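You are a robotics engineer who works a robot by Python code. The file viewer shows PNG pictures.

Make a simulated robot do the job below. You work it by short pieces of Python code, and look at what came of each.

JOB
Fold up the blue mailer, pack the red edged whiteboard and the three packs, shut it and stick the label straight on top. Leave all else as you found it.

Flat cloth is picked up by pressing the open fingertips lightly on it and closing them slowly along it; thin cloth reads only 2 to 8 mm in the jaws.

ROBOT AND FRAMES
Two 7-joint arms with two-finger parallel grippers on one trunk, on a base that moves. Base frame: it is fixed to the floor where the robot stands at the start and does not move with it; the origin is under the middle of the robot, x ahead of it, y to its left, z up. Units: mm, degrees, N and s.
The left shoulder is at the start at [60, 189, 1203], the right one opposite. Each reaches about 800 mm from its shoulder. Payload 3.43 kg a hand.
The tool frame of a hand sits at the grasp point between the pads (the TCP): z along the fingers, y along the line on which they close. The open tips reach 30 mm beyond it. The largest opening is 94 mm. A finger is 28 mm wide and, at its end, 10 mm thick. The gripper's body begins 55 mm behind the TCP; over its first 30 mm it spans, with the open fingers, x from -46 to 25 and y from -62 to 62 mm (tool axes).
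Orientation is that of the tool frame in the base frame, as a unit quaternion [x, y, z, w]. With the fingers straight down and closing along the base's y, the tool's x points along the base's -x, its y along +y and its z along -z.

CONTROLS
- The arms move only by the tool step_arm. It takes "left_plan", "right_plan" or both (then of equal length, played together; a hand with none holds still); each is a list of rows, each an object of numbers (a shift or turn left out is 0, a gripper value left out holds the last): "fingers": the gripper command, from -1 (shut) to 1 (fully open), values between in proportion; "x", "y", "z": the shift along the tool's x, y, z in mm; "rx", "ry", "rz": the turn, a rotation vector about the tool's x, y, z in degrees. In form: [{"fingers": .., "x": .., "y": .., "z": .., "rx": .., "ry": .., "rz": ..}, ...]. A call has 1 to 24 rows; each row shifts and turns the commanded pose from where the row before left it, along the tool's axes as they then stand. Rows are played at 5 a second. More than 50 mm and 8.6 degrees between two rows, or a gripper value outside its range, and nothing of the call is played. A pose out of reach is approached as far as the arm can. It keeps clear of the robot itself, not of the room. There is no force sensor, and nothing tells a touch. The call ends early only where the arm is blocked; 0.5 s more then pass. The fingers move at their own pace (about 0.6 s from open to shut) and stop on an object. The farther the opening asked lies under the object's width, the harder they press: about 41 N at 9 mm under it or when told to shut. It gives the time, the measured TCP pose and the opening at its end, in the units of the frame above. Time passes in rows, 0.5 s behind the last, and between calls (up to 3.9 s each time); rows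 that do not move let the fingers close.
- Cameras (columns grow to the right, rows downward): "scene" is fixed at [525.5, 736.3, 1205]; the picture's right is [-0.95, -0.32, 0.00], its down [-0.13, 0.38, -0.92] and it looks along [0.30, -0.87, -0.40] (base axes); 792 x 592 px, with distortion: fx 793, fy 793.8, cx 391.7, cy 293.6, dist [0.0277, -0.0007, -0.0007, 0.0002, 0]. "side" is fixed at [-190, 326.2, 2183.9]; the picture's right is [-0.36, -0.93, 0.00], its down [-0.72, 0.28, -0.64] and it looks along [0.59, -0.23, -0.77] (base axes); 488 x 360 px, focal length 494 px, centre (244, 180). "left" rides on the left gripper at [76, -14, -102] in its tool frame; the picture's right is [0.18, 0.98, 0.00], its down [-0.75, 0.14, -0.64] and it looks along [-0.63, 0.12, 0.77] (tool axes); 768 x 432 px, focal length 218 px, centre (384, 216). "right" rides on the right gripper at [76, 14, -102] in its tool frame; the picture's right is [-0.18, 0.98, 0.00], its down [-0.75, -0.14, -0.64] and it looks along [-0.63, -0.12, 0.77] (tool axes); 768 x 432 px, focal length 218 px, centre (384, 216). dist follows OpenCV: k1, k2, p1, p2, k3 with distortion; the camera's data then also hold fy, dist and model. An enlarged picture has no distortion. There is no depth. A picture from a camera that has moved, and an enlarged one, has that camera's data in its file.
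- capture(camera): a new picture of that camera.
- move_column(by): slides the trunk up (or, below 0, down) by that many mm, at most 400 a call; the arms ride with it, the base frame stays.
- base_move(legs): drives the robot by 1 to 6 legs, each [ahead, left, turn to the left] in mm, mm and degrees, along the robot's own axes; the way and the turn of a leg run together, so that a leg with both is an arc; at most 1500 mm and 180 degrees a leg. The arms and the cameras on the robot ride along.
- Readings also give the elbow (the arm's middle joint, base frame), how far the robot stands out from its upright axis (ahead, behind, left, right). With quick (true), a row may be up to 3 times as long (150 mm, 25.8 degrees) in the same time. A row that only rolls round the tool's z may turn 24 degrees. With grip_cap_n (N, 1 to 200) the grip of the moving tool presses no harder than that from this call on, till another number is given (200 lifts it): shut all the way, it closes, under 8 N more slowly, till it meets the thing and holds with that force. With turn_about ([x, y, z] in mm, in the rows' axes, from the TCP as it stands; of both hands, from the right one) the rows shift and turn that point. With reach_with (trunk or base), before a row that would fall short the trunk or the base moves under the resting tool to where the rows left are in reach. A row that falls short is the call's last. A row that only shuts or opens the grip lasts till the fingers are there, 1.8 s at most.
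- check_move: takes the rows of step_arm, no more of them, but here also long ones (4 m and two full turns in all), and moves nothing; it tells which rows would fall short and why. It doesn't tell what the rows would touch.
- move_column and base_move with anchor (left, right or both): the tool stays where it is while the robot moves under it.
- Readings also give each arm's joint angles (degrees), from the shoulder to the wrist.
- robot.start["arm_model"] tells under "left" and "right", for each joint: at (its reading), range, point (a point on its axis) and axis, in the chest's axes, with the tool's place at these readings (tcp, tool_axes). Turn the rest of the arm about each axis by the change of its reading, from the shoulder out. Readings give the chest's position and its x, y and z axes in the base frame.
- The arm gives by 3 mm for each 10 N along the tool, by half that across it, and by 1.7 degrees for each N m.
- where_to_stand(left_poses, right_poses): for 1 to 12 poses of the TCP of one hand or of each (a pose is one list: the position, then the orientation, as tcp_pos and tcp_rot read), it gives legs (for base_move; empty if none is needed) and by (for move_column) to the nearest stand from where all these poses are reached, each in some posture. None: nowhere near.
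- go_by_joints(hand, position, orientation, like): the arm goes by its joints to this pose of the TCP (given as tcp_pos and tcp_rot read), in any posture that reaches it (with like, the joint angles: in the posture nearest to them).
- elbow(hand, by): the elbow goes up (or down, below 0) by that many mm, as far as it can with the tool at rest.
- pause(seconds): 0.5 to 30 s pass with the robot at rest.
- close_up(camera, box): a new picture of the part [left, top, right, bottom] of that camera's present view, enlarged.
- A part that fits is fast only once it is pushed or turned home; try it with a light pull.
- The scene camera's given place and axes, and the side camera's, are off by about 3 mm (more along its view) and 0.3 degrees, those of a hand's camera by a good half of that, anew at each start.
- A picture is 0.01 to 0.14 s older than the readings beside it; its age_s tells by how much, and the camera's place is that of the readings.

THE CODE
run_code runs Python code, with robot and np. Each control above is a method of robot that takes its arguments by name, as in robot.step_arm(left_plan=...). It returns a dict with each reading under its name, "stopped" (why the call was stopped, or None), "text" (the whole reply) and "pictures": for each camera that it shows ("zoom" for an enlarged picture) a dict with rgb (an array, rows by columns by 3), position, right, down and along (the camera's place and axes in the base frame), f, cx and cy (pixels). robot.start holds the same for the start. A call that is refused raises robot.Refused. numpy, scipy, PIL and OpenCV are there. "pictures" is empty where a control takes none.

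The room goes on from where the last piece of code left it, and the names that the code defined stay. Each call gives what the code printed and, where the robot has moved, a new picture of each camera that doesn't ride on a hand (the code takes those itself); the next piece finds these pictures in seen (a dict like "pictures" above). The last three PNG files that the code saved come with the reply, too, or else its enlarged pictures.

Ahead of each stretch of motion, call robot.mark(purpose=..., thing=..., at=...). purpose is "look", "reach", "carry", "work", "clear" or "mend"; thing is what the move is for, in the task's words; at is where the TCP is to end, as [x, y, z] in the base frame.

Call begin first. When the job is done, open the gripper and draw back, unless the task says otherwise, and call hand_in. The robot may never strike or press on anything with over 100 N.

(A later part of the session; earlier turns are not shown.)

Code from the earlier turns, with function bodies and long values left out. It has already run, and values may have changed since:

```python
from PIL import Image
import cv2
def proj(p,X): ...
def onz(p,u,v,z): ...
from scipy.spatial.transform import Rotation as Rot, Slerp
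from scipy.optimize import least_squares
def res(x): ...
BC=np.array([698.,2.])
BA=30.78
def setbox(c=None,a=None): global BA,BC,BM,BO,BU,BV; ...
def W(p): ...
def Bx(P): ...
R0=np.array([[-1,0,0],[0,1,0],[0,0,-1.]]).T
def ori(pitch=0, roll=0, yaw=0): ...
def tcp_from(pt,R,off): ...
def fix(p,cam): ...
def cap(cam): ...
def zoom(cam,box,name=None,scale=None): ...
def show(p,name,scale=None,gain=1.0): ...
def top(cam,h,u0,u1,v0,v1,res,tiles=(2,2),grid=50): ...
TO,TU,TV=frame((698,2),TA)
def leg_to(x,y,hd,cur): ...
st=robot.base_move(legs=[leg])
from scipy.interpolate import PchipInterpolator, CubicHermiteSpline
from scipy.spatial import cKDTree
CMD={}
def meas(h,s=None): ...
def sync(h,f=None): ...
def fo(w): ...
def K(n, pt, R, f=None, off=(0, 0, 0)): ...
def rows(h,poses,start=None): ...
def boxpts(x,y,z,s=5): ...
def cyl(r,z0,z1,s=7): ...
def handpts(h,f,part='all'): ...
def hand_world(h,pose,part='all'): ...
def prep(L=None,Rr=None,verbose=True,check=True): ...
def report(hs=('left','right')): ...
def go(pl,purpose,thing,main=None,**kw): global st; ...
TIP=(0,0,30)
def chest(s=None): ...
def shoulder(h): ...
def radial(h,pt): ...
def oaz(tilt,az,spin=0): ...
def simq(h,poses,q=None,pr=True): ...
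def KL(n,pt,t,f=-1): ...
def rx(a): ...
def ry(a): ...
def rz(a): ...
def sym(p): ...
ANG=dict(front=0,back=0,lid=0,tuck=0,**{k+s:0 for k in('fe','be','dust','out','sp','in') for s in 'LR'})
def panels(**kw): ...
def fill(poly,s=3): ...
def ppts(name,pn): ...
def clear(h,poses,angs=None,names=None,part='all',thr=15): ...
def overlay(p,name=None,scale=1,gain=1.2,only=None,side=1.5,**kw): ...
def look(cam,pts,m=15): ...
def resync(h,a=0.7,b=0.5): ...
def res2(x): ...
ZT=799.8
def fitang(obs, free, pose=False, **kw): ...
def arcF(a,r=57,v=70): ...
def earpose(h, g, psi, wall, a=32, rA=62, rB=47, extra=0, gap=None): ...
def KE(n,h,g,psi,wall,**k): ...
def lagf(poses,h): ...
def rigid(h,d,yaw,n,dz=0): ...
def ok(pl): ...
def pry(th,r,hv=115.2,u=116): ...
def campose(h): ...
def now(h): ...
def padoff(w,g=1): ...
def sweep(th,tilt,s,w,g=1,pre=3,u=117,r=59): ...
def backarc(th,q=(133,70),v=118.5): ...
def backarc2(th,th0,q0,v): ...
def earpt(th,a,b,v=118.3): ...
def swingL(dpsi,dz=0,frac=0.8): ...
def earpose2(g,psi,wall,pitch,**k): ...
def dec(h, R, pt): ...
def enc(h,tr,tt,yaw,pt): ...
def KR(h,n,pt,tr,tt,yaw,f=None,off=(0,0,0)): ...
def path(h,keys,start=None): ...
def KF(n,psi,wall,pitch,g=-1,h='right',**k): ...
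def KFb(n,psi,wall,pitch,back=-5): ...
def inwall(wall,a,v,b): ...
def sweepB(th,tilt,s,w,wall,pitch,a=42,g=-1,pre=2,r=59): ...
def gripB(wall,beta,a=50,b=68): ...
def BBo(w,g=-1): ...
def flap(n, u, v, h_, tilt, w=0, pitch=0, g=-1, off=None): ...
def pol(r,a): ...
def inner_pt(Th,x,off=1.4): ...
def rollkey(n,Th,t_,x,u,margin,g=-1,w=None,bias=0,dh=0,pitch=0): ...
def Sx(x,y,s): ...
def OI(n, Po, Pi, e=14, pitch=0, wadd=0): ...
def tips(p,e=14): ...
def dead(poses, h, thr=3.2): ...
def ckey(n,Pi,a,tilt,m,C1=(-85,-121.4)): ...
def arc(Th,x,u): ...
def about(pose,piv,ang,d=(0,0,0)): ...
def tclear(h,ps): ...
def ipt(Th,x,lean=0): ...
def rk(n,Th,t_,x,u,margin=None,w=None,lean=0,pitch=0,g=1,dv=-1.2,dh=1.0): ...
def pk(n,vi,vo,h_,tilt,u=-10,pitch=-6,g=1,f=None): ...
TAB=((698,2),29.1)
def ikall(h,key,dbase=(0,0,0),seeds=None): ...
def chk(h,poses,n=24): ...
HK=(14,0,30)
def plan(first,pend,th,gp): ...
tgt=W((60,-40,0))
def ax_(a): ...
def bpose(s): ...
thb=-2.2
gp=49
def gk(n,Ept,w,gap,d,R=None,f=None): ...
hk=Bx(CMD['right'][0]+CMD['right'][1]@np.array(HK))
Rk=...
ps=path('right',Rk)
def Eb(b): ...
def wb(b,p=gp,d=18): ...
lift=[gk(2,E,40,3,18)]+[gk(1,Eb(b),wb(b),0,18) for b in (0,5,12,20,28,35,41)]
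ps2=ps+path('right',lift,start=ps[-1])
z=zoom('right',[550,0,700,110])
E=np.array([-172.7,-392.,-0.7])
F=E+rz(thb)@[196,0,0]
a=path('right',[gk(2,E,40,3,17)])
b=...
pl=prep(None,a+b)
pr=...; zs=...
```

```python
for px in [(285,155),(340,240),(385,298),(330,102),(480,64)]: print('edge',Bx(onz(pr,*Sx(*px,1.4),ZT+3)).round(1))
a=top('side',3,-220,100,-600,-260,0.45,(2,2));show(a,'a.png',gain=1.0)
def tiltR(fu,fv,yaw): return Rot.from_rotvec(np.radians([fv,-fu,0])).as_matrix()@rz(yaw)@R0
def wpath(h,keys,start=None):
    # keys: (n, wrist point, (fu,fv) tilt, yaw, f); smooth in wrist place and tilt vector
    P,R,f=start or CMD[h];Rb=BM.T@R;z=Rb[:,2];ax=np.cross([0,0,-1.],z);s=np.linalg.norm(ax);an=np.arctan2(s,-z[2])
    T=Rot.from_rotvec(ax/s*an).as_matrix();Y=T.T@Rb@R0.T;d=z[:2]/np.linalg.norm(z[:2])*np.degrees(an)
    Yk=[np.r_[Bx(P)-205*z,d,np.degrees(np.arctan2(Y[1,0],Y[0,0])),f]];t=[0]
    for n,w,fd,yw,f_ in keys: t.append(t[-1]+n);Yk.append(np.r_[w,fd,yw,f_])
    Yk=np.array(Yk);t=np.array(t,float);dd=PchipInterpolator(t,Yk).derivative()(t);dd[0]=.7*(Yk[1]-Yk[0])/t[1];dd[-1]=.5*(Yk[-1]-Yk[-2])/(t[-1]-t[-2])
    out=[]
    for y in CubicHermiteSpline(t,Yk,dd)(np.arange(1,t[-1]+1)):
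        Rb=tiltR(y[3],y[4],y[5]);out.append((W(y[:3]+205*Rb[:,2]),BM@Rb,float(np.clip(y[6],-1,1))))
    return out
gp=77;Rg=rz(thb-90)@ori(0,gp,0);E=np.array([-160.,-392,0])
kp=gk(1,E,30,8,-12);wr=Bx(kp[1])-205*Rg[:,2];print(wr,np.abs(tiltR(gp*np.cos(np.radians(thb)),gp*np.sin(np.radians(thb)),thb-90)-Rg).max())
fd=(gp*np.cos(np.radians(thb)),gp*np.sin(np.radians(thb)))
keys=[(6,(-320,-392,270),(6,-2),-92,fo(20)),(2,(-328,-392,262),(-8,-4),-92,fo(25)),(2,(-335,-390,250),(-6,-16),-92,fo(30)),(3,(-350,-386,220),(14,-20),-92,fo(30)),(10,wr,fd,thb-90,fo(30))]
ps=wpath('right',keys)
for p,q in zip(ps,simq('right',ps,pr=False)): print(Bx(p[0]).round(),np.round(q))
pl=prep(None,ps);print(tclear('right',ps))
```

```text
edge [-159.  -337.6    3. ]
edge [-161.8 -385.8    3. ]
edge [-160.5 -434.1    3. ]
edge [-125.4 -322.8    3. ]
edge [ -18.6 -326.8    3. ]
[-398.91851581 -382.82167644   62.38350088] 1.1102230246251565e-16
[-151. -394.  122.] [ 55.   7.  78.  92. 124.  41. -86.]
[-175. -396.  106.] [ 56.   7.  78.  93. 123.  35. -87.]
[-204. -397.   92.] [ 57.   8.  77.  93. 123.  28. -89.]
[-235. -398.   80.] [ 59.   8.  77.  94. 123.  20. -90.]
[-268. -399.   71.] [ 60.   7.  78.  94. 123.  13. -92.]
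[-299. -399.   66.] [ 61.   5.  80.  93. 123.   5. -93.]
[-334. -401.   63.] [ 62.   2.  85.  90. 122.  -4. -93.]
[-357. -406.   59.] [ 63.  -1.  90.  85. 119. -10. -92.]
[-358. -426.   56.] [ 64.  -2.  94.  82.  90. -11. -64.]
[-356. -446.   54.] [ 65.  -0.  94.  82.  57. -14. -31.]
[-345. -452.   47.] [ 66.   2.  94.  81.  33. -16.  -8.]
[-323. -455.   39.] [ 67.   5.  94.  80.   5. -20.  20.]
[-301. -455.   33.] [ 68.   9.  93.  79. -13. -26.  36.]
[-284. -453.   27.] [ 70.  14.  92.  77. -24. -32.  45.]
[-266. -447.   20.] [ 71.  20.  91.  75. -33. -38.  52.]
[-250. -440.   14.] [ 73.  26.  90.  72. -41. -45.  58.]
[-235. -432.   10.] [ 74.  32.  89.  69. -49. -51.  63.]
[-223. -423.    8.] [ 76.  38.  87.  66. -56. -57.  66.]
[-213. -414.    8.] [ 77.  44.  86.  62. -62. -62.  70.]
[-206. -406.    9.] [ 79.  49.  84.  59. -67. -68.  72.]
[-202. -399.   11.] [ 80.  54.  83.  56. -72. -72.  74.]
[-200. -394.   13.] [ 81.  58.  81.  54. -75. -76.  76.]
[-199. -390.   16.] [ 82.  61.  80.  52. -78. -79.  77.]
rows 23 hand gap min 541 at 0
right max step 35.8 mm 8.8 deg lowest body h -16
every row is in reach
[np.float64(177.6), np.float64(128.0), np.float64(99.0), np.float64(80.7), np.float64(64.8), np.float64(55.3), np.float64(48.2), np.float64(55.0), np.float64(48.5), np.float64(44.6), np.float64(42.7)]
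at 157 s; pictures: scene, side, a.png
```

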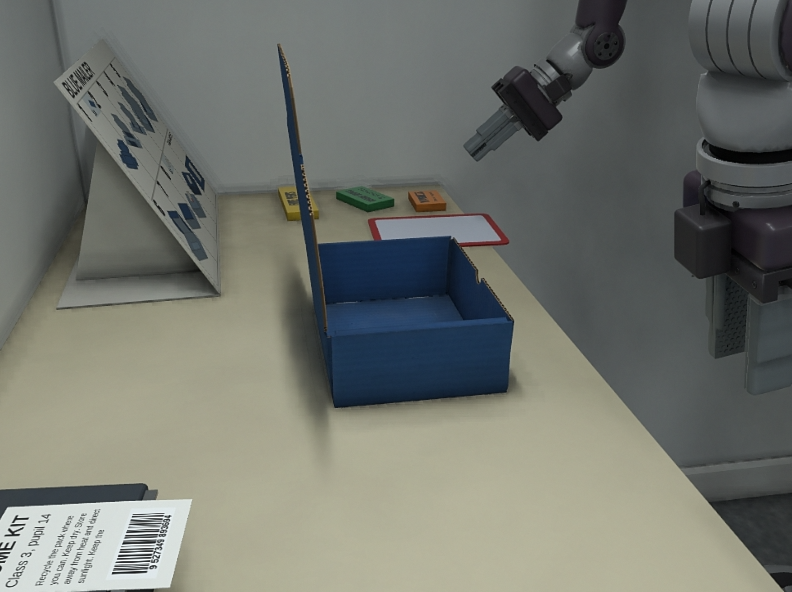

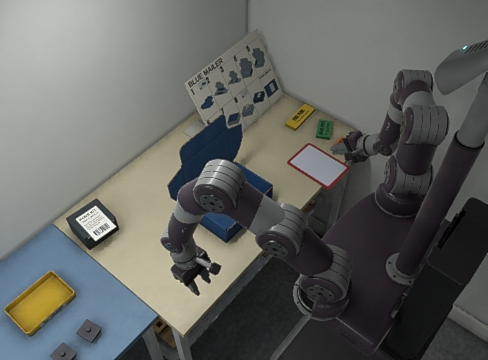

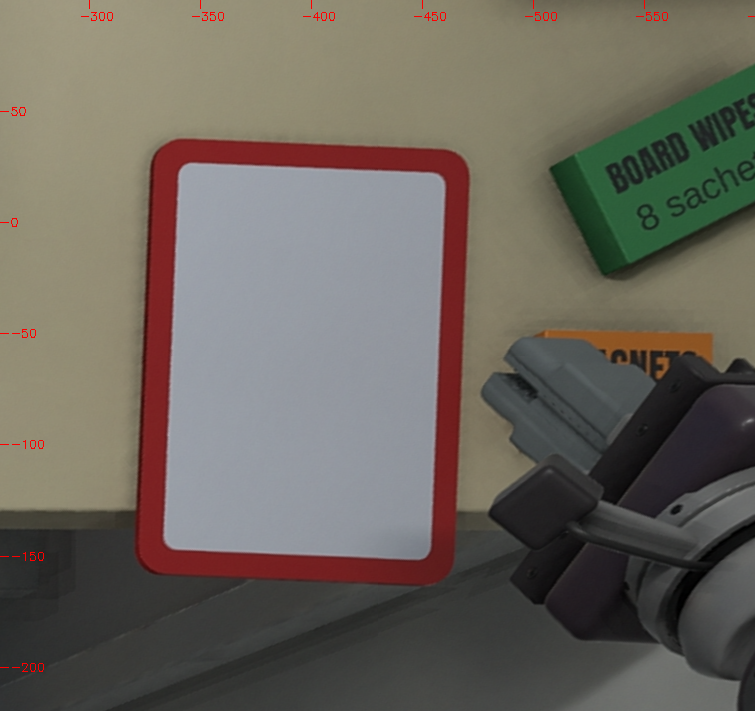

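```python
E=np.array([-160.7,-392.,0])
kp=gk(1,E,28,8,-16);wr=Bx(kp[1])-205*Rg[:,2]
keys=[(6,(-320,-392,270),(7,-2),-92,fo(20)),(2,(-328,-392,262),(-7,-4),-92,fo(24)),(2,(-335,-390,250),(-6,-15),-92,fo(28)),(3,(-352,-386,220),(13,-19),-92,fo(28)),(11,wr,fd,thb-90,fo(28))]
ps=wpath('right',keys);ps=[(p[0],p[1],fo(28)) if i>3 else p for i,p in enumerate(ps)]
pl=prep(None,ps)
if ok(pl):
    go(pl,'mend','whiteboard: come in level with its edge',grip_cap_n=200)
    pr=cap('right');show(pr,'a.png',1.4,1.1)
    zs=look('scene',[(-230,-330,-20),(-120,-330,0),(-230,-460,40),(-120,-460,40)],5);show(zs,'b.png',1.3,1.3)
    P_,R_=now('right');Pm,Rm=meas('right');print(Bx(P_+R_@np.array([0,-14,30])).round(1),Bx(Pm+Rm@np.array([0,-14,30])).round(1),Bx(CMD['right'][0]+CMD['right'][1]@np.array([0,-14,30])).round(1))
```

```text
rows 24 hand gap min 541 at 0
right max step 35.7 mm 8.8 deg lowest body h -16
every row is in reach
too fast
at 157 s; pictures: scene, side
```

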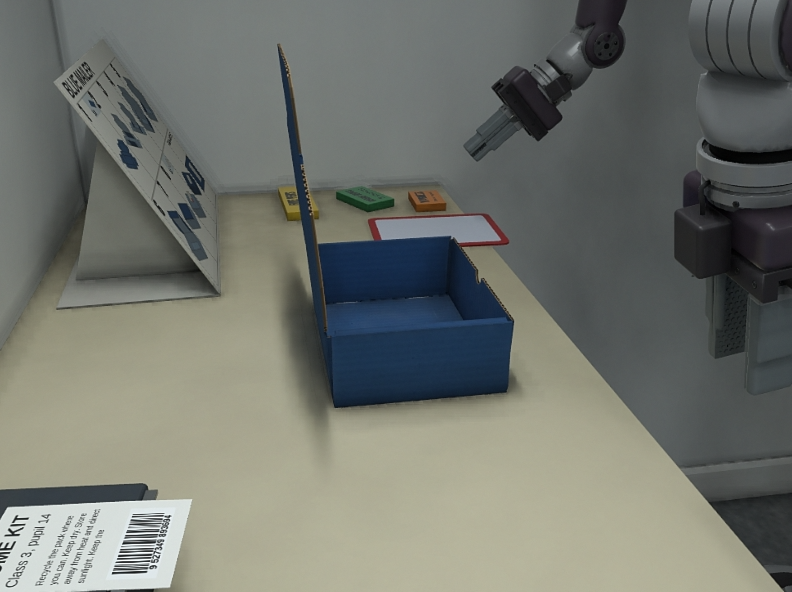

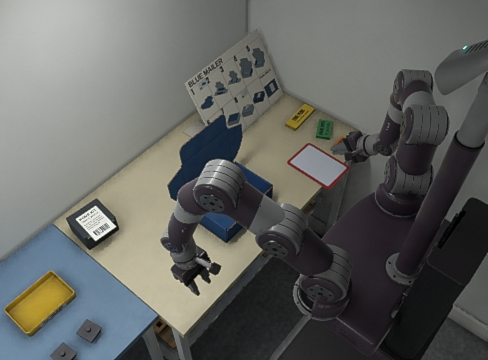

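```python
from scipy.spatial.transform import Slerp
def respace(h,poses,n,start=None,ease=(0.7,0.45)):
    # the same way, in n rows of even size (mm/50 or deg/8.6), easing in and out
    S_=[start or CMD[h]]+list(poses)
    d=[max(np.linalg.norm(b[0]-a[0])/50,np.degrees(np.linalg.norm(Rot.from_matrix(a[1].T@b[1]).as_rotvec()))/8.6,1e-4) for a,b in zip(S_[:-1],S_[1:])]
    s=np.r_[0,np.cumsum(d)];w=np.ones(n);w[0]=ease[0];w[-1]=ease[1];w[-2]=(1+ease[1])/2 if n>3 else w[-2]
    t=np.cumsum(w)/w.sum()*s[-1];t[-1]=s[-1]
    Rs=Slerp(s,Rot.from_matrix([p[1] for p in S_]))(t).as_matrix();Ps=PchipInterpolator(s,np.array([p[0] for p in S_]))(t);Fs=np.interp(t,s,[p[2] for p in S_])
    return [(p,r,float(f)) for p,r,f in zip(Ps,Rs,Fs)]
ps=respace('right',ps,24)
pl=prep(None,ps)
if ok(pl):
    go(pl,'mend','whiteboard: come in level with its edge',grip_cap_n=200)
    pr=cap('right');show(pr,'a.png',1.4,1.1)
    zs=look('scene',[(-230,-330,-20),(-120,-330,0),(-230,-460,40),(-120,-460,40)],5);show(zs,'b.png',1.3,1.3)
    P_,R_=now('right');Pm,Rm=meas('right');print(Bx(P_+R_@np.array([0,-14,30])).round(1),Bx(Pm+Rm@np.array([0,-14,30])).round(1),Bx(CMD['right'][0]+CMD['right'][1]@np.array([0,-14,30])).round(1))
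```

```text
rows 24 hand gap min 541 at 0
right max step 28.8 mm 6.7 deg lowest body h -16
every row is in reach
left box [-112.7  292.7  165. ] meas-cmd [ 1.5  0.6 -4.3] [-0.3 -0.3 -0.3] grip 34.7 q [ 21.  44.  -1. 117.   0.  31. -21.]
right box [-203.7 -391.8   17.4] meas-cmd [ 0.5 -1.5  1.2] [ 0.4 -0.   0.1] grip 27.9 q [ 84.  63.  74.  58. -79. -79.  75.]
[-178.7 -391.5   -1.3] [-177.6 -392.6   -3. ] [-178.1 -391.3   -4.2]
at 162 s; pictures: scene, side, a.png, b.png
```

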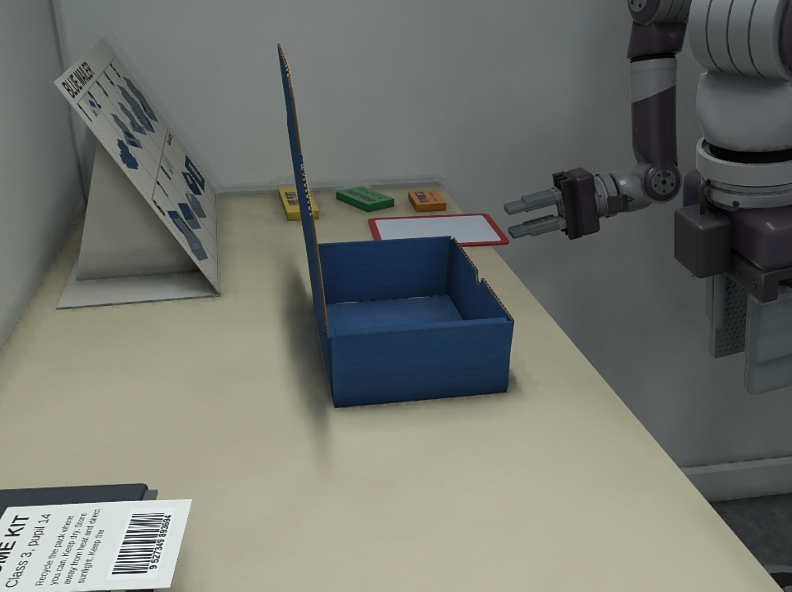

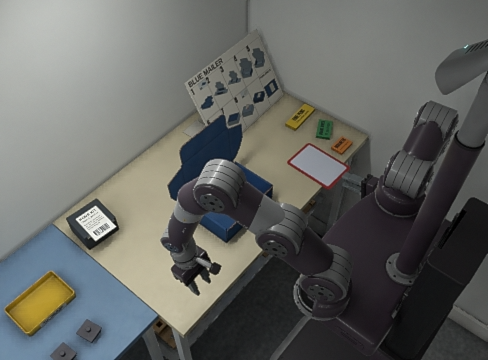

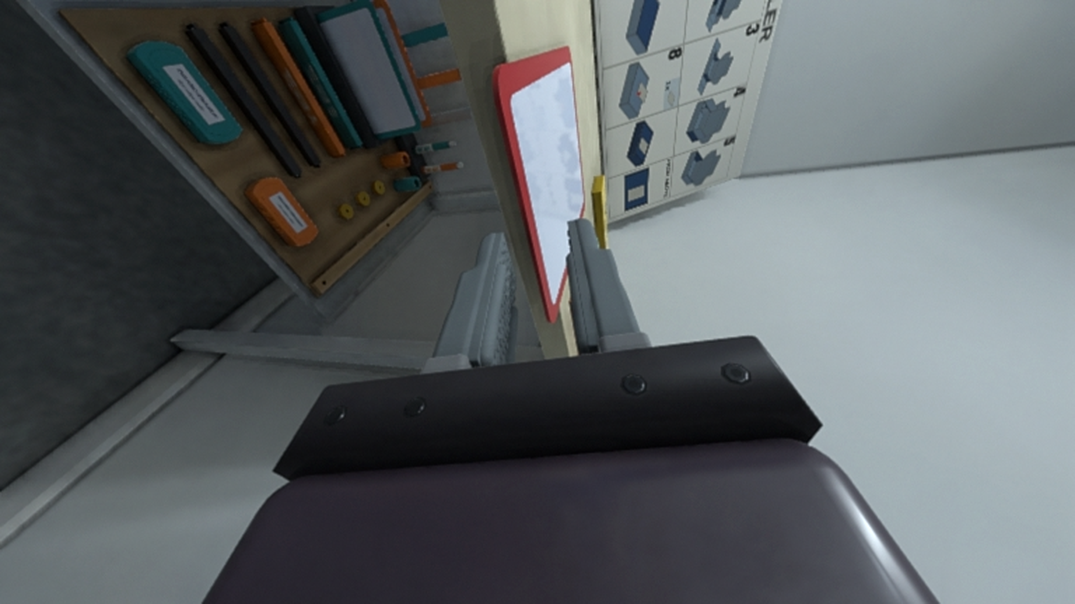

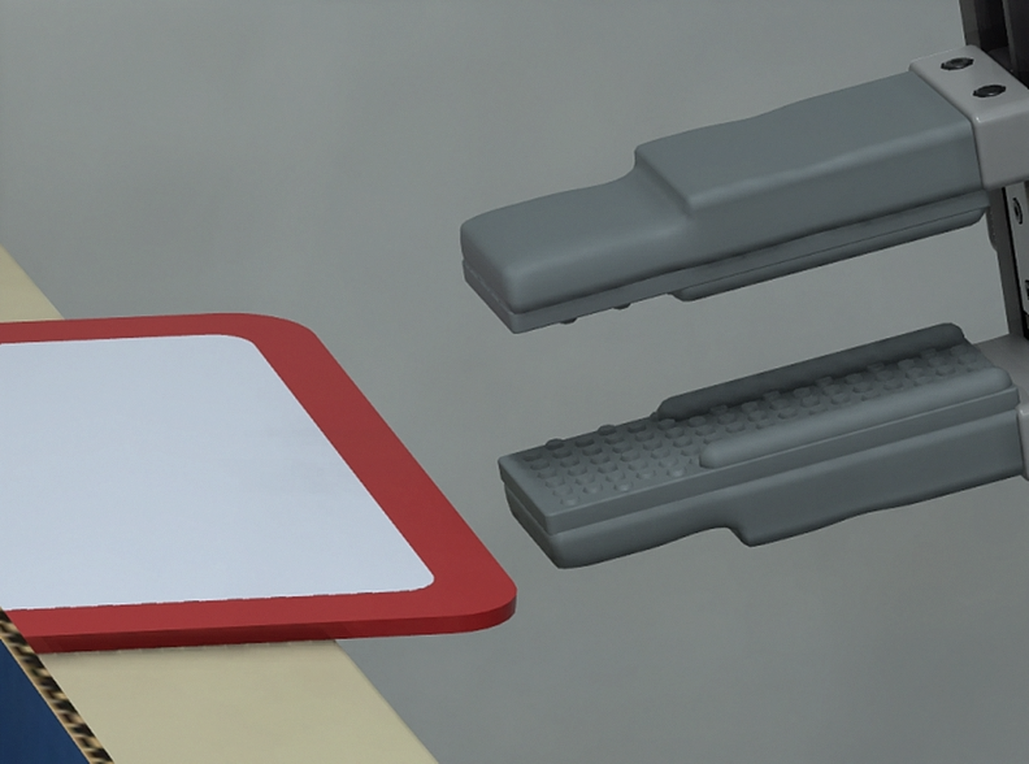

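```python
E=np.array([-160.9,-391.,-1.3]);F=E+rz(thb)@[196,0,0]
a=path('right',[gk(3,E,22,6.5,18)]);a=[(p[0],p[1],fo(w)) for p,w in zip(a,(28,22,22))]
a+=[(a[-1][0],a[-1][1],-1)]
b=[gk(1,Eb(b_),wb(b_,gp),0,18,f=-1)[1:] for b_ in (3,8,13)]
P,R,f=b[-1];b+=[(P+np.array([0,0,z_]),R,-1) for z_ in (18,)]
pl=prep(None,a+b);print(tclear('right',a+b))
if ok(pl):
    go(pl,'reach','whiteboard: grasp it')
    pr=cap('right');show(pr,'a.png',1.4,1.1)
    zs=look('scene',[(-200,-330,0),(40,-330,0),(-200,-460,100),(40,-460,100)],5);show(zs,'b.png',1.3,1.3)
    setbox(tgt[:2],29.1)
    p2=look('scene',[(-100,-130,0),(100,-130,100),(-100,140,0),(100,140,100)]);show(p2,'c.png',1.5,1.3)
    setbox(*TAB)
```

```text
rows 8 hand gap min 558 at 7
right max step 18.0 mm 0.1 deg lowest body h -26
every row is in reach
[np.float64(37.2), np.float64(23.5), np.float64(14.1), np.float64(11.6), np.float64(13.9), np.float64(102.7)]
left box [-112.6  293.   164.8] meas-cmd [ 1.6  0.9 -4.5] [-0.3 -0.3 -0.3] grip 34.7 q [ 21.  44.  -1. 117.   0.  31. -21.]
right box [-169.2 -389.9   65.6] meas-cmd [-2.   0.8  0.6] [0.4 0.3 0. ] grip 2.0 q [ 73.  50.  76.  68. -69. -82.  76.]
at 165 s; pictures: scene, side, a.png, b.png, c.png
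```

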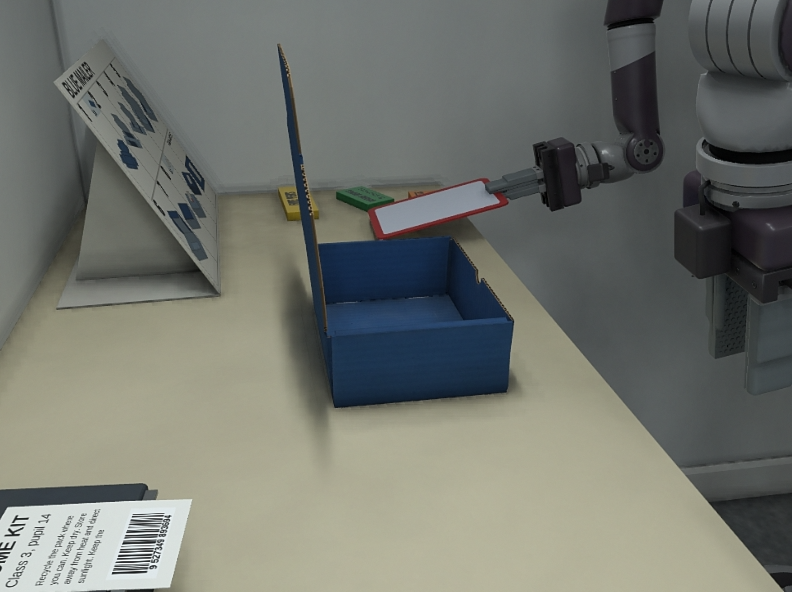

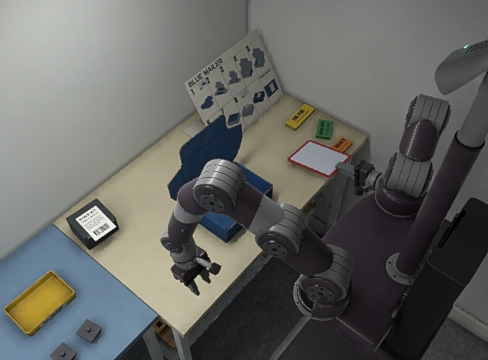

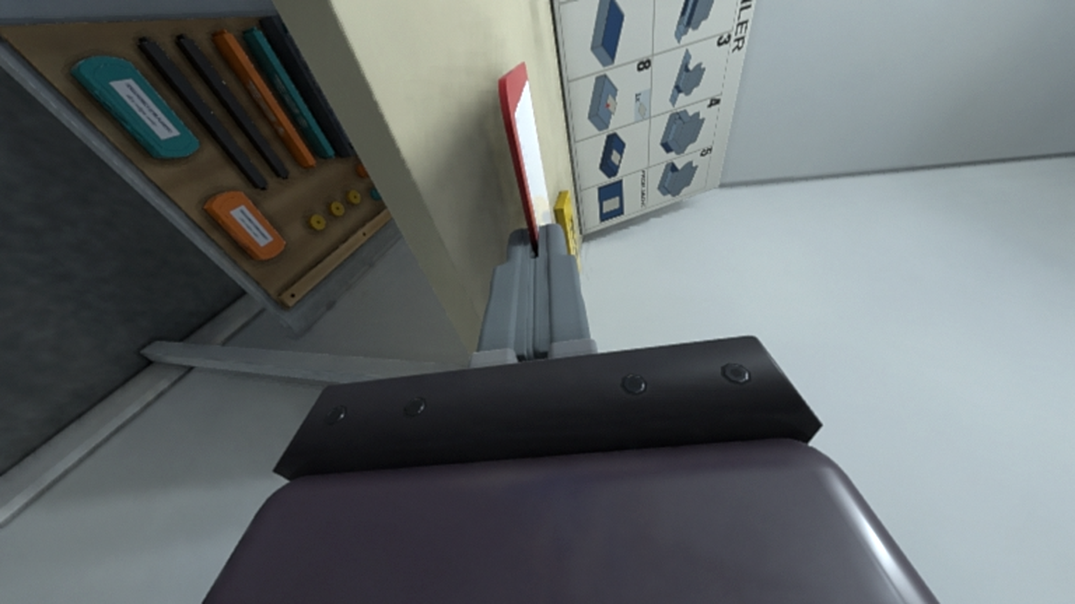

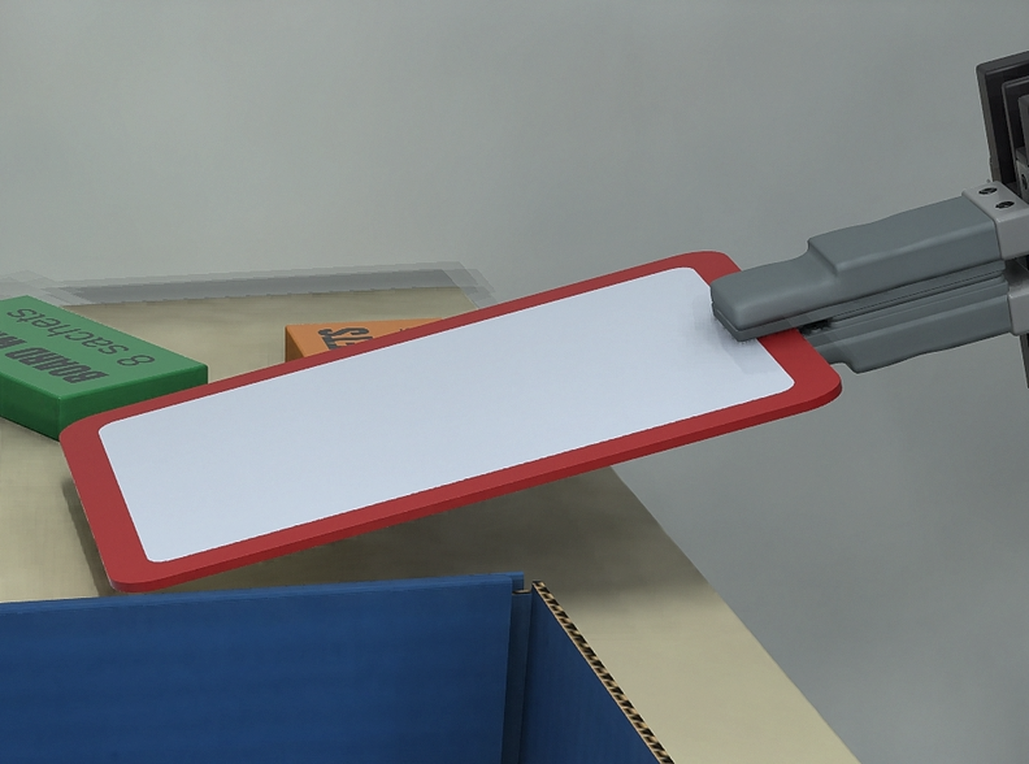

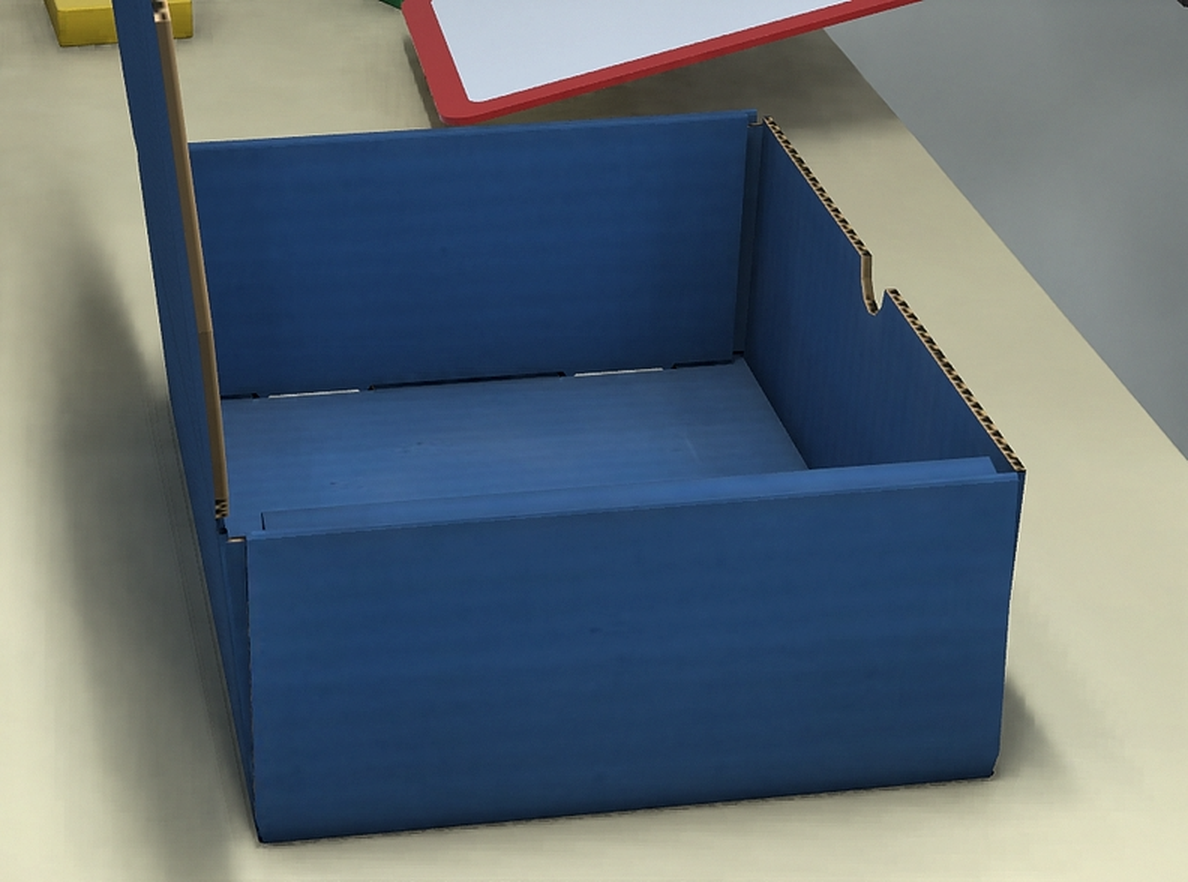

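```python
setbox(tgt[:2],29.1)
obs=[(p2,Sx(262,842,1.5),'outL',(85,0,-1.4)),(p2,Sx(994,775,1.5),'outL',(-85,0,-1.4)),(p2,Sx(248,541,1.5),'outL',(85,76,-1.4)),(p2,Sx(1015,481,1.5),'outL',(-85,76,-1.4)),
(p2,Sx(262,513,1.5),'spL',(81,6.5,-1.4)),(p2,Sx(989,458,1.5),'spL',(-81,6.5,-1.4)),(p2,Sx(1021,469,1.5),'front',(74.7,117.2,0)),(p2,Sx(767,119,1.5),'front',(74.7,-117.2,0)),
(p2,Sx(314,392,1.5),'inR',(44.5,74.5,-1.4)),(p2,Sx(619,372,1.5),'inR',(-44.5,74.5,-1.4)),(p2,Sx(756,111,1.5),'outR',(-85,76,-1.4)),(p2,Sx(746,116,1.5),'inR',(-80.5,0,-1.4))]
x=fitang(obs,['outL','spL','outR','spR','inR','front'],True)
setbox(W((x[6],x[7],0))[:2],BA+x[8]);BOX=(BC.copy(),BA)
ANG.update(outL=x[0],spL=x[1],outR=x[2],spR=x[3],inR=x[4],front=x[5],inL=270-x[0]-x[1])
print((BO-TO)@TU,(BO-TO)@TV,BA)
overlay(p2,'c.png',1.5,side=-1.4,only=['outL','spL','outR','spR','inR','front','back','lid'])
# board in hand
Pm,Rm=meas('right');P_,R_=now('right');Ph=(Pm+P_)/2
def bpt(y,a,b,c=1.5):
    Rr_=Rot.from_rotvec(np.radians(y[3:6])).as_matrix();return Ph+Rm@(np.array([0,0,12.])+y[:3]+Rr_@np.array([b,c,a]))
ob=[((96,428),(185,-59.5)),((152,565),(185,59.5)),((798,388),(11,59.5)),((693,266),(11,-59.5))]
def f_(y): return np.r_[np.concatenate([(proj(zs,bpt(y,*l))-np.array(Sx(*px,1.3)))/4.3 for px,l in ob]),y[1],y[5]*0.5]
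s=least_squares(f_,np.zeros(6));print(s.x.round(1),s.fun.round(1));INH=s.x
```

```text
{'outL': np.float64(88.4), 'spL': np.float64(87.6), 'outR': np.float64(91.3), 'spR': np.float64(72.8), 'inR': np.float64(103.9), 'front': np.float64(86.8), 'du': np.float64(0.9), 'dv': np.float64(-3.3), 'dyaw': np.float64(-0.2)} res mm [-1.3  0.1  0.5 -0.4 -0.3 -0.3  0.8 -0.5 -0.2  0.2  0.4 -0.1  0.2  0.5
 -0.2 -0.3 -0.3  0.3  0.4 -0.4 -0.3 -0.1  0.3  0.1]
60.89855469266612 -43.25652878457528 28.887161380832463
[-1.9 -0.   2.7  0.1 -0.2  0. ] [ 0.3 -0.  -0.3  0.1  0.3 -0.1 -0.3  0.  -0.   0. ]
at 165 s; pictures: c.png
```

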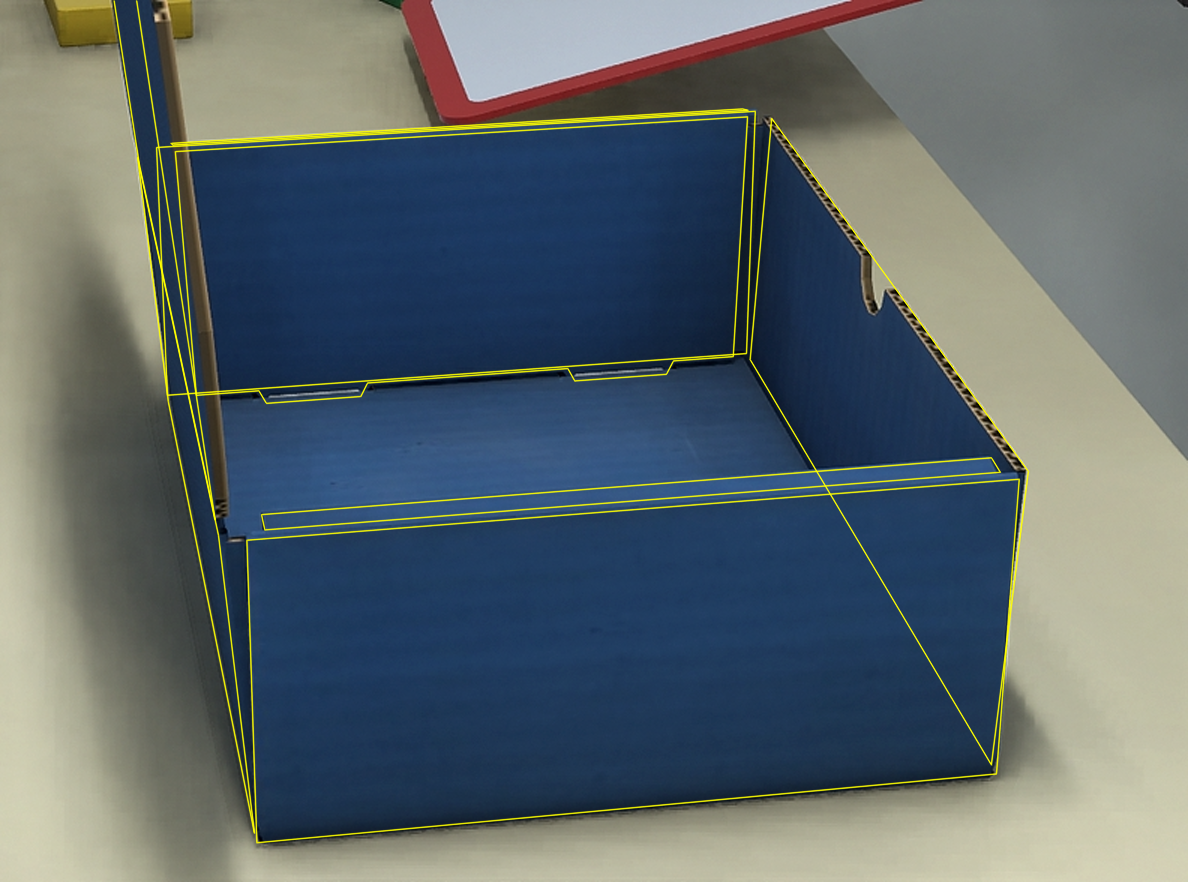

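```python
OE=np.array([-1.9,0,14.7])
def bk(n,Ept,az,th,f=-1): return K(n,Ept,rz(az-90)@ori(0,90-th,0),f,tuple(OE))
def boardpts(p):
    a,b=np.meshgrid(np.linspace(0,196,40),np.linspace(-70.7,70.7,30));return (OE+np.c_[b.ravel(),0*b.ravel(),a.ravel()])@p[1].T+p[0]
def bclear(ps,names):
    pn=panels();r=[]
    for p in ps:
        T=cKDTree((boardpts(p)-BO)@BM);d={n:T.query(ppts(n,pn))[0].min()-3 for n in names};k=min(d,key=d.get);r.append((k,round(d[k])))
    return r
print(Bx(CMD['right'][0]+CMD['right'][1]@OE))
Rk=[bk(3,(-203,-338,112),7,12),bk(7,(-155,-272,138),52,10),bk(6,(-58,-168,136),84,9),bk(4,(3,-93,131),90,11)]
ps=respace('right',path('right',Rk),19)
pl=prep(None,ps);print(np.round(simq('right',ps,pr=False))[::3])
print(bclear(ps,['lid','dustR','outR','spR','front','spL','back']));clear('right',ps,None,['lid','dustR','spR','front'],thr=25)
print([round(Bx(hand_world('right',p)[np.argmin(hand_world('right',p)@BV)])[1]) for p in ps])
```

```text
[-212.58424913 -350.74096659   61.6445939 ]
rows 19 hand gap min 403 at 18
right max step 34.2 mm 5.9 deg lowest body h 56
every row is in reach
[[  72.   45.   76.   72.  -72.  -81.   77.]
 [  69.   38.   71.   76.  -87.  -78.   85.]
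 [  63.   42.   64.   71. -101.  -79.   94.]
 [  54.   48.   57.   64. -110.  -84.  101.]
 [  41.   57.   48.   54. -115.  -89.  109.]
 [  26.   72.   34.   40. -114.  -94.  121.]
 [  17.   82.   24.   31. -110.  -93.  130.]]
[('outR', 148), ('outR', 123), ('outR', 97), ('spR', 73), ('outR', 51), ('outR', 31), ('outR', 18), ('spR', 18), ('spR', 21), ('spR', 22), ('spR', 22), ('front', 25), ('front', 25), ('front', 26), ('front', 26), ('front', 25), ('front', 21), ('front', 21), ('lid', 14)]
[-395, -412, -430, -447, -462, -476, -488, -497, -503, -505, -501, -495, -484, -467, -444, -419, -393, -373, -361]
at 165 s; pictures: scene, side
```

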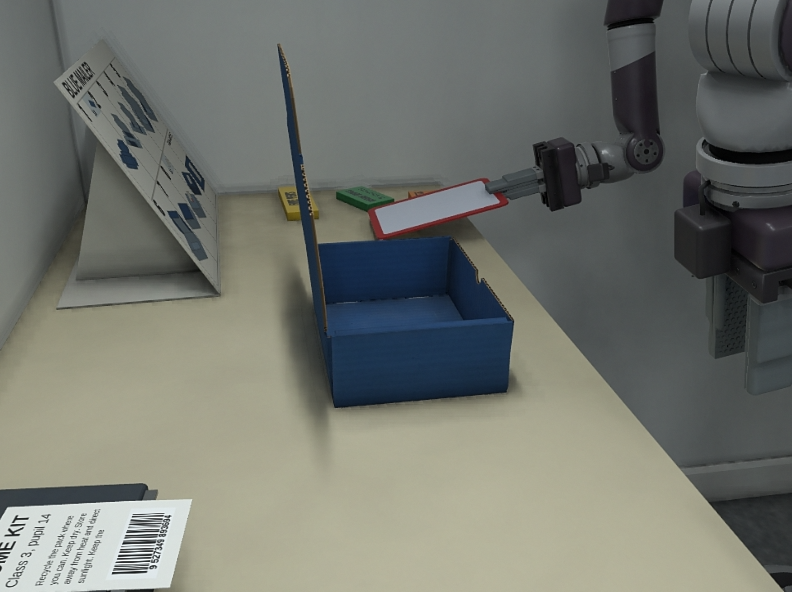

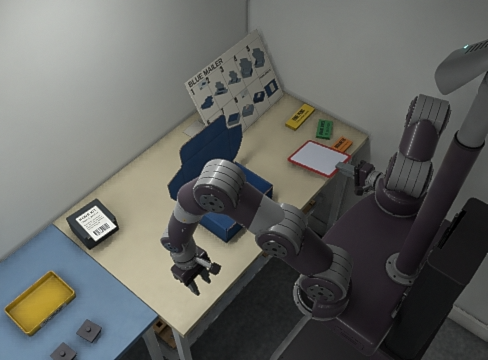

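```python
if ok(pl):
    go(pl,'carry','whiteboard')
    zs=look('scene',[(-100,-130,0),(100,-130,170),(-100,140,0),(100,140,130),(-100,-130,170)]);im=overlay(zs,None,1.4,only=['outL','front','lid'])
    Pm,Rm=meas('right');P_,R_=now('right');Ph=(Pm+P_)/2
    c4=np.array([Ph+Rm@(OE+[b,1.5,a]) for a,b in ((0,70.7),(196,70.7),(196,-70.7),(0,-70.7))]);print(np.array([Bx(c) for c in c4]).round(1))
    cv2.polylines(im,[np.round(((proj(zs,c4)+.5)*1.4-.5)*16).astype('int32')],True,(0,255,0),1,cv2.LINE_AA,4);Image.fromarray(im).save('a.png')
    pr=cap('right');overlay(pr,'b.png',1.4,1.5,only=['outL','inL','front','back','base'],side=-1.4)
    zl=look('right',[(-75,113,0),(75,113,0),(75,113,15),(-75,113,15)],6);show(zl,'c.png',1.4,2.2)
```

```text
left box [-174.5  336.   164.7] meas-cmd [ 1.7  1.2 -4.6] [-0.4 -0.3 -0.3] grip 34.7 q [ 21.  44.  -1. 118.   0.  31. -21.]
right box [   1.1 -106.4  137.8] meas-cmd [-0.  1.  4.] [ 0.   0.1 -0. ] grip 2.0 q [  17.   79.   26.   33. -110.  -93.  129.]
[[-67.1 -92.4 136. ]
 [-67.1 100.   98.7]
 [ 74.3 100.   98.5]
 [ 74.3 -92.4 135.8]]
at 170 s; pictures: scene, side, a.png, b.png, c.png
```

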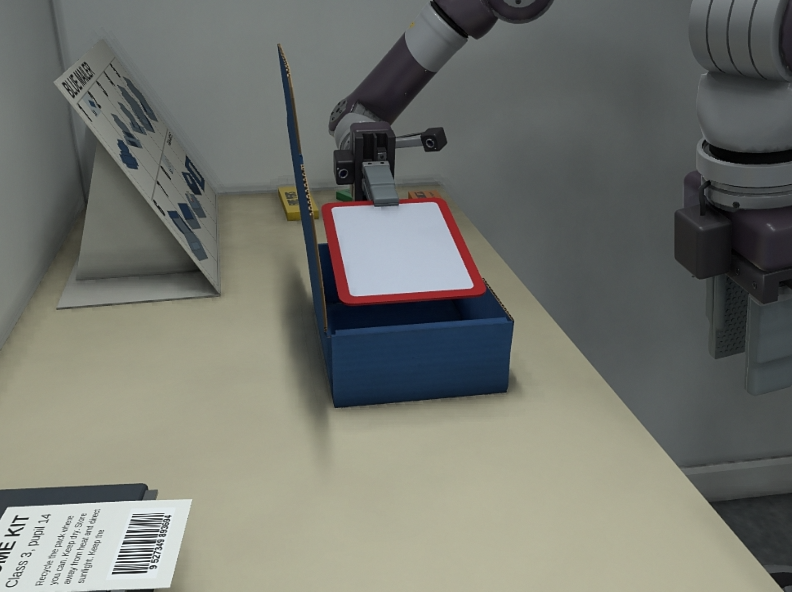

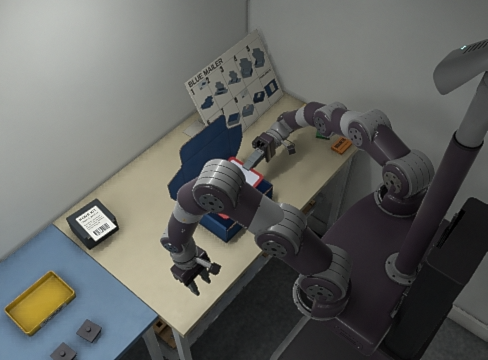

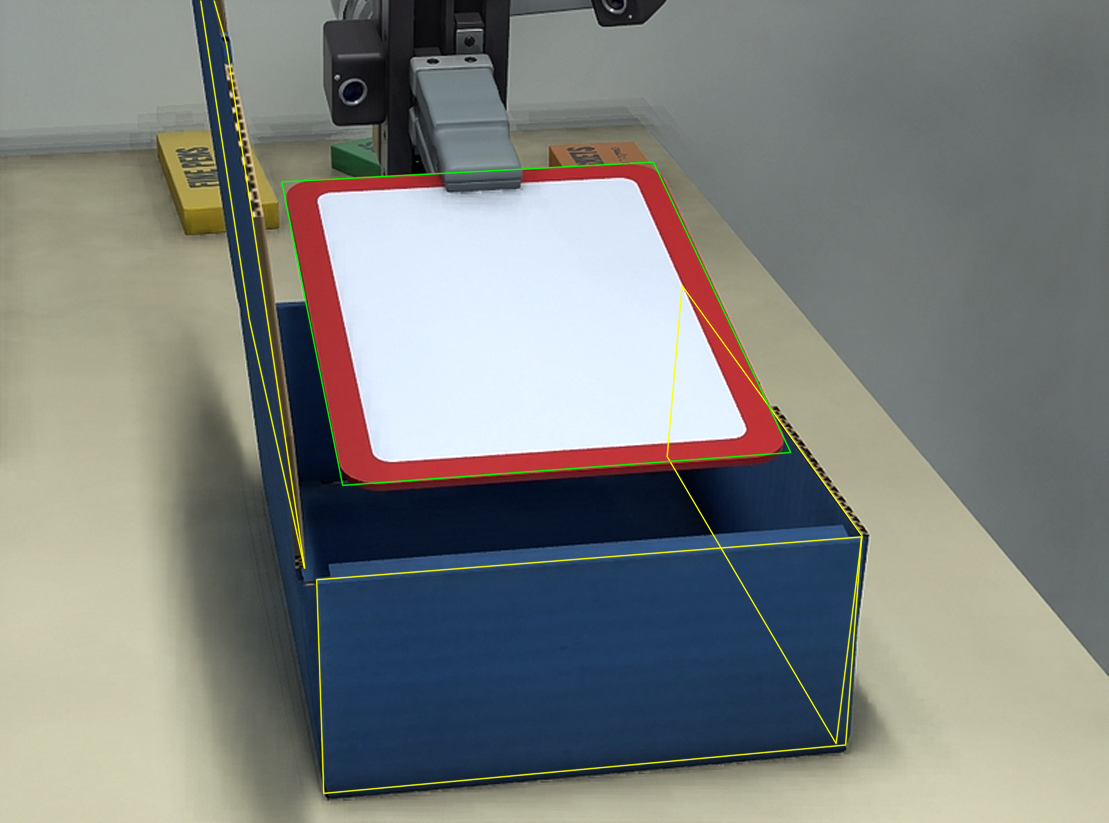

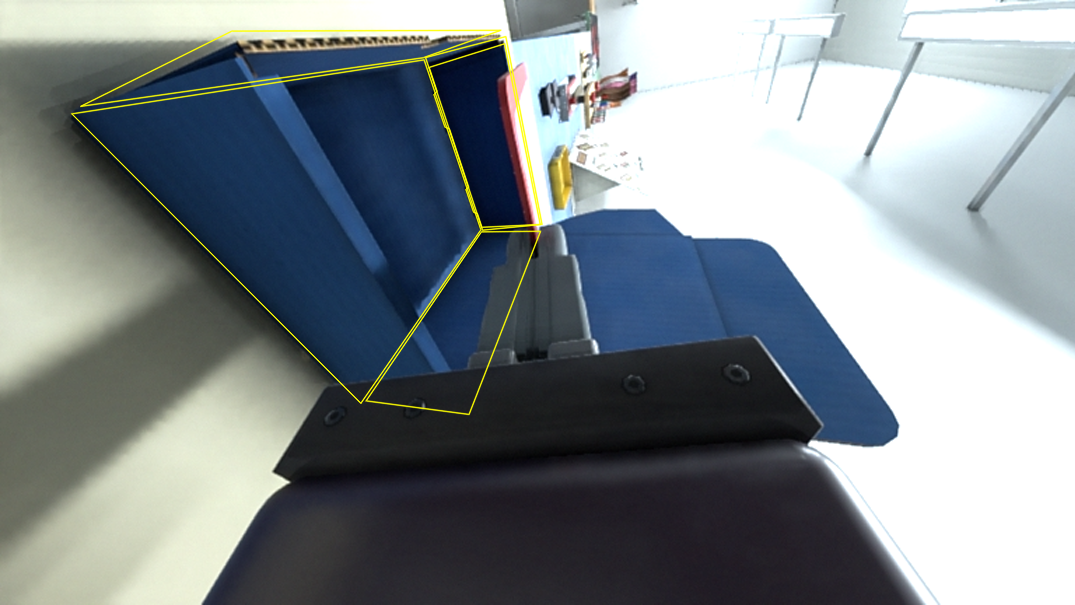

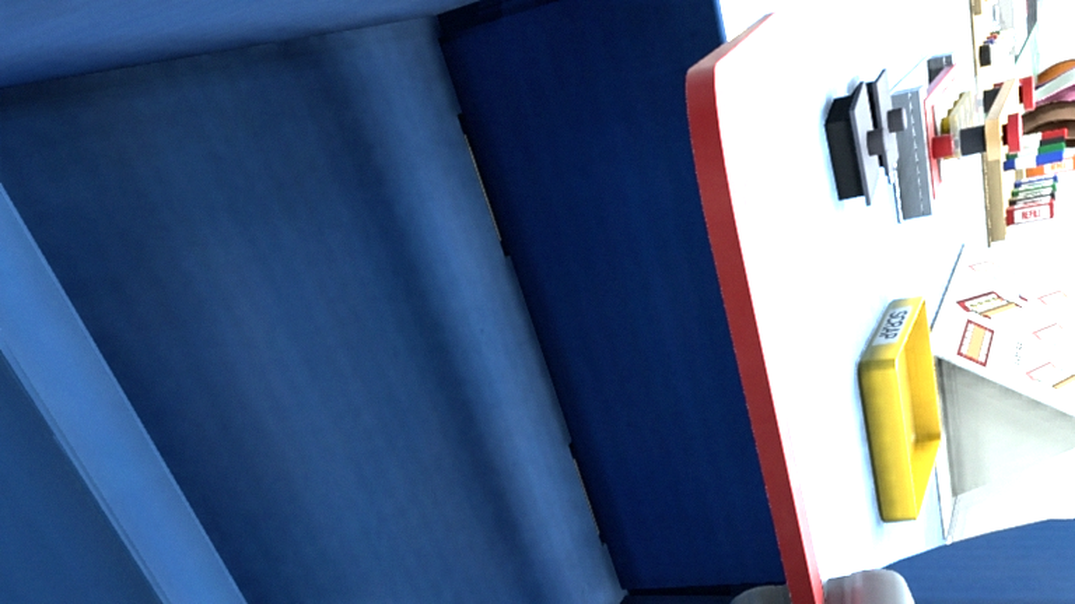

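```python
zl=look('right',[(-66,113,0),(-24,113,0),(-24,113,8),(-66,113,8)],3);zl2=look('right',[(66,113,0),(24,113,0),(24,113,8),(66,113,8)],3)
im=np.vstack([np.rot90(np.clip(np.asarray(z['rgb'])*4.0,0,255).astype('uint8')[:,200:570],1) for z in (zl,zl2)]);Image.fromarray(im).resize((864,1480)).save('a.png')
print(zl['f'],np.linalg.norm(zl['position']-W((-45,113,3))),Bx(zl['position']))
```

```text
2141.4 356.4518688647068 [ -71.77308187 -201.69769884  168.24677077]
at 170 s; pictures: a.png
```

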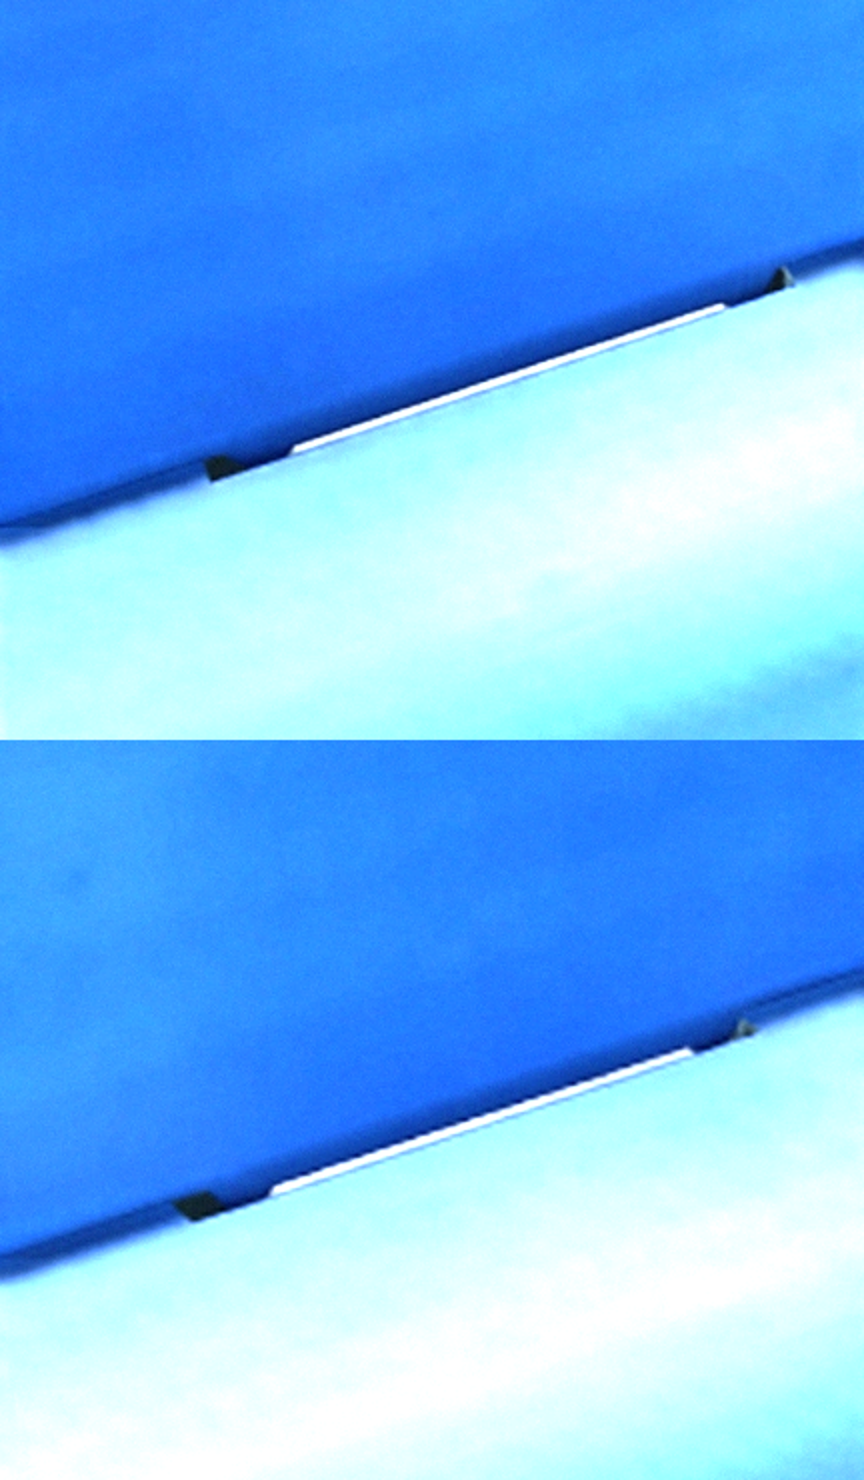

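```python
def fk_(n,v,h_,th,u=3): return K(n,(u,v,h_),ori(0,90-th,0),-1,tuple(OE+[0,0,196]))
Rk=[fk_(2,102,62,18),fk_(2,104.5,22,27.5),fk_(2,105.5,3.5,33)]
ps=path('right',Rk)
pl=prep(None,ps);print(np.round(simq('right',ps,pr=False))[::2])
print(bclear(ps,['lid','inL','spL','front','back']));clear('right',ps,None,['lid','dustR','spR','front'],thr=25)
if ok(pl):
    go(pl,'carry','whiteboard')
    Pm,Rm=meas('right');P_,R_=now('right');Ph=(Pm+P_)/2
    c4=np.array([Ph+Rm@(OE+[b,0,a]) for a,b in ((0,70.7),(196,70.7),(196,-70.7),(0,-70.7))]);print(np.array([Bx(c) for c in c4]).round(1))
    zl=look('right',[(-85,113,0),(85,113,0),(85,60,40),(-85,60,40),(-85,113,80)],6);show(zl,'c.png',1.4,2.0)
    zs=look('scene',[(-100,-130,0),(100,-130,170),(-100,140,0),(100,140,130),(-100,-130,170)]);overlay(zs,'a.png',1.4,only=['outL','front','lid'])
```

```text
rows 6 hand gap min 377 at 5
right max step 9.0 mm 4.9 deg lowest body h 101
every row is in reach
[[  16.   78.   27.   33. -112.  -90.  129.]
 [  14.   71.   31.   38. -115.  -81.  129.]
 [  11.   65.   34.   42. -118.  -73.  130.]]
[('spL', 12), ('inL', 11), ('inL', 9), ('inL', 8), ('inL', 7), ('inL', 7)]
left box [-175.6  336.7  163.8] meas-cmd [ 0.7  2.  -5.5] [-0.4 -0.3 -0.3] grip 34.7 q [ 21.  44.  -1. 118.   0.  31. -21.]
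right box [  1.4 -71.4 118.2] meas-cmd [ 0.3 -0.1 -0.1] [0.  0.2 0.1] grip 2.0 q [  10.   63.   35.   44. -119.  -71.  131.]
[[-67.5 -59.5 110.7]
 [-68.1 105.    4.1]
 [ 73.3 105.2   3.6]
 [ 73.9 -59.3 110.2]]
at 171 s; pictures: scene, side, c.png, a.png
```

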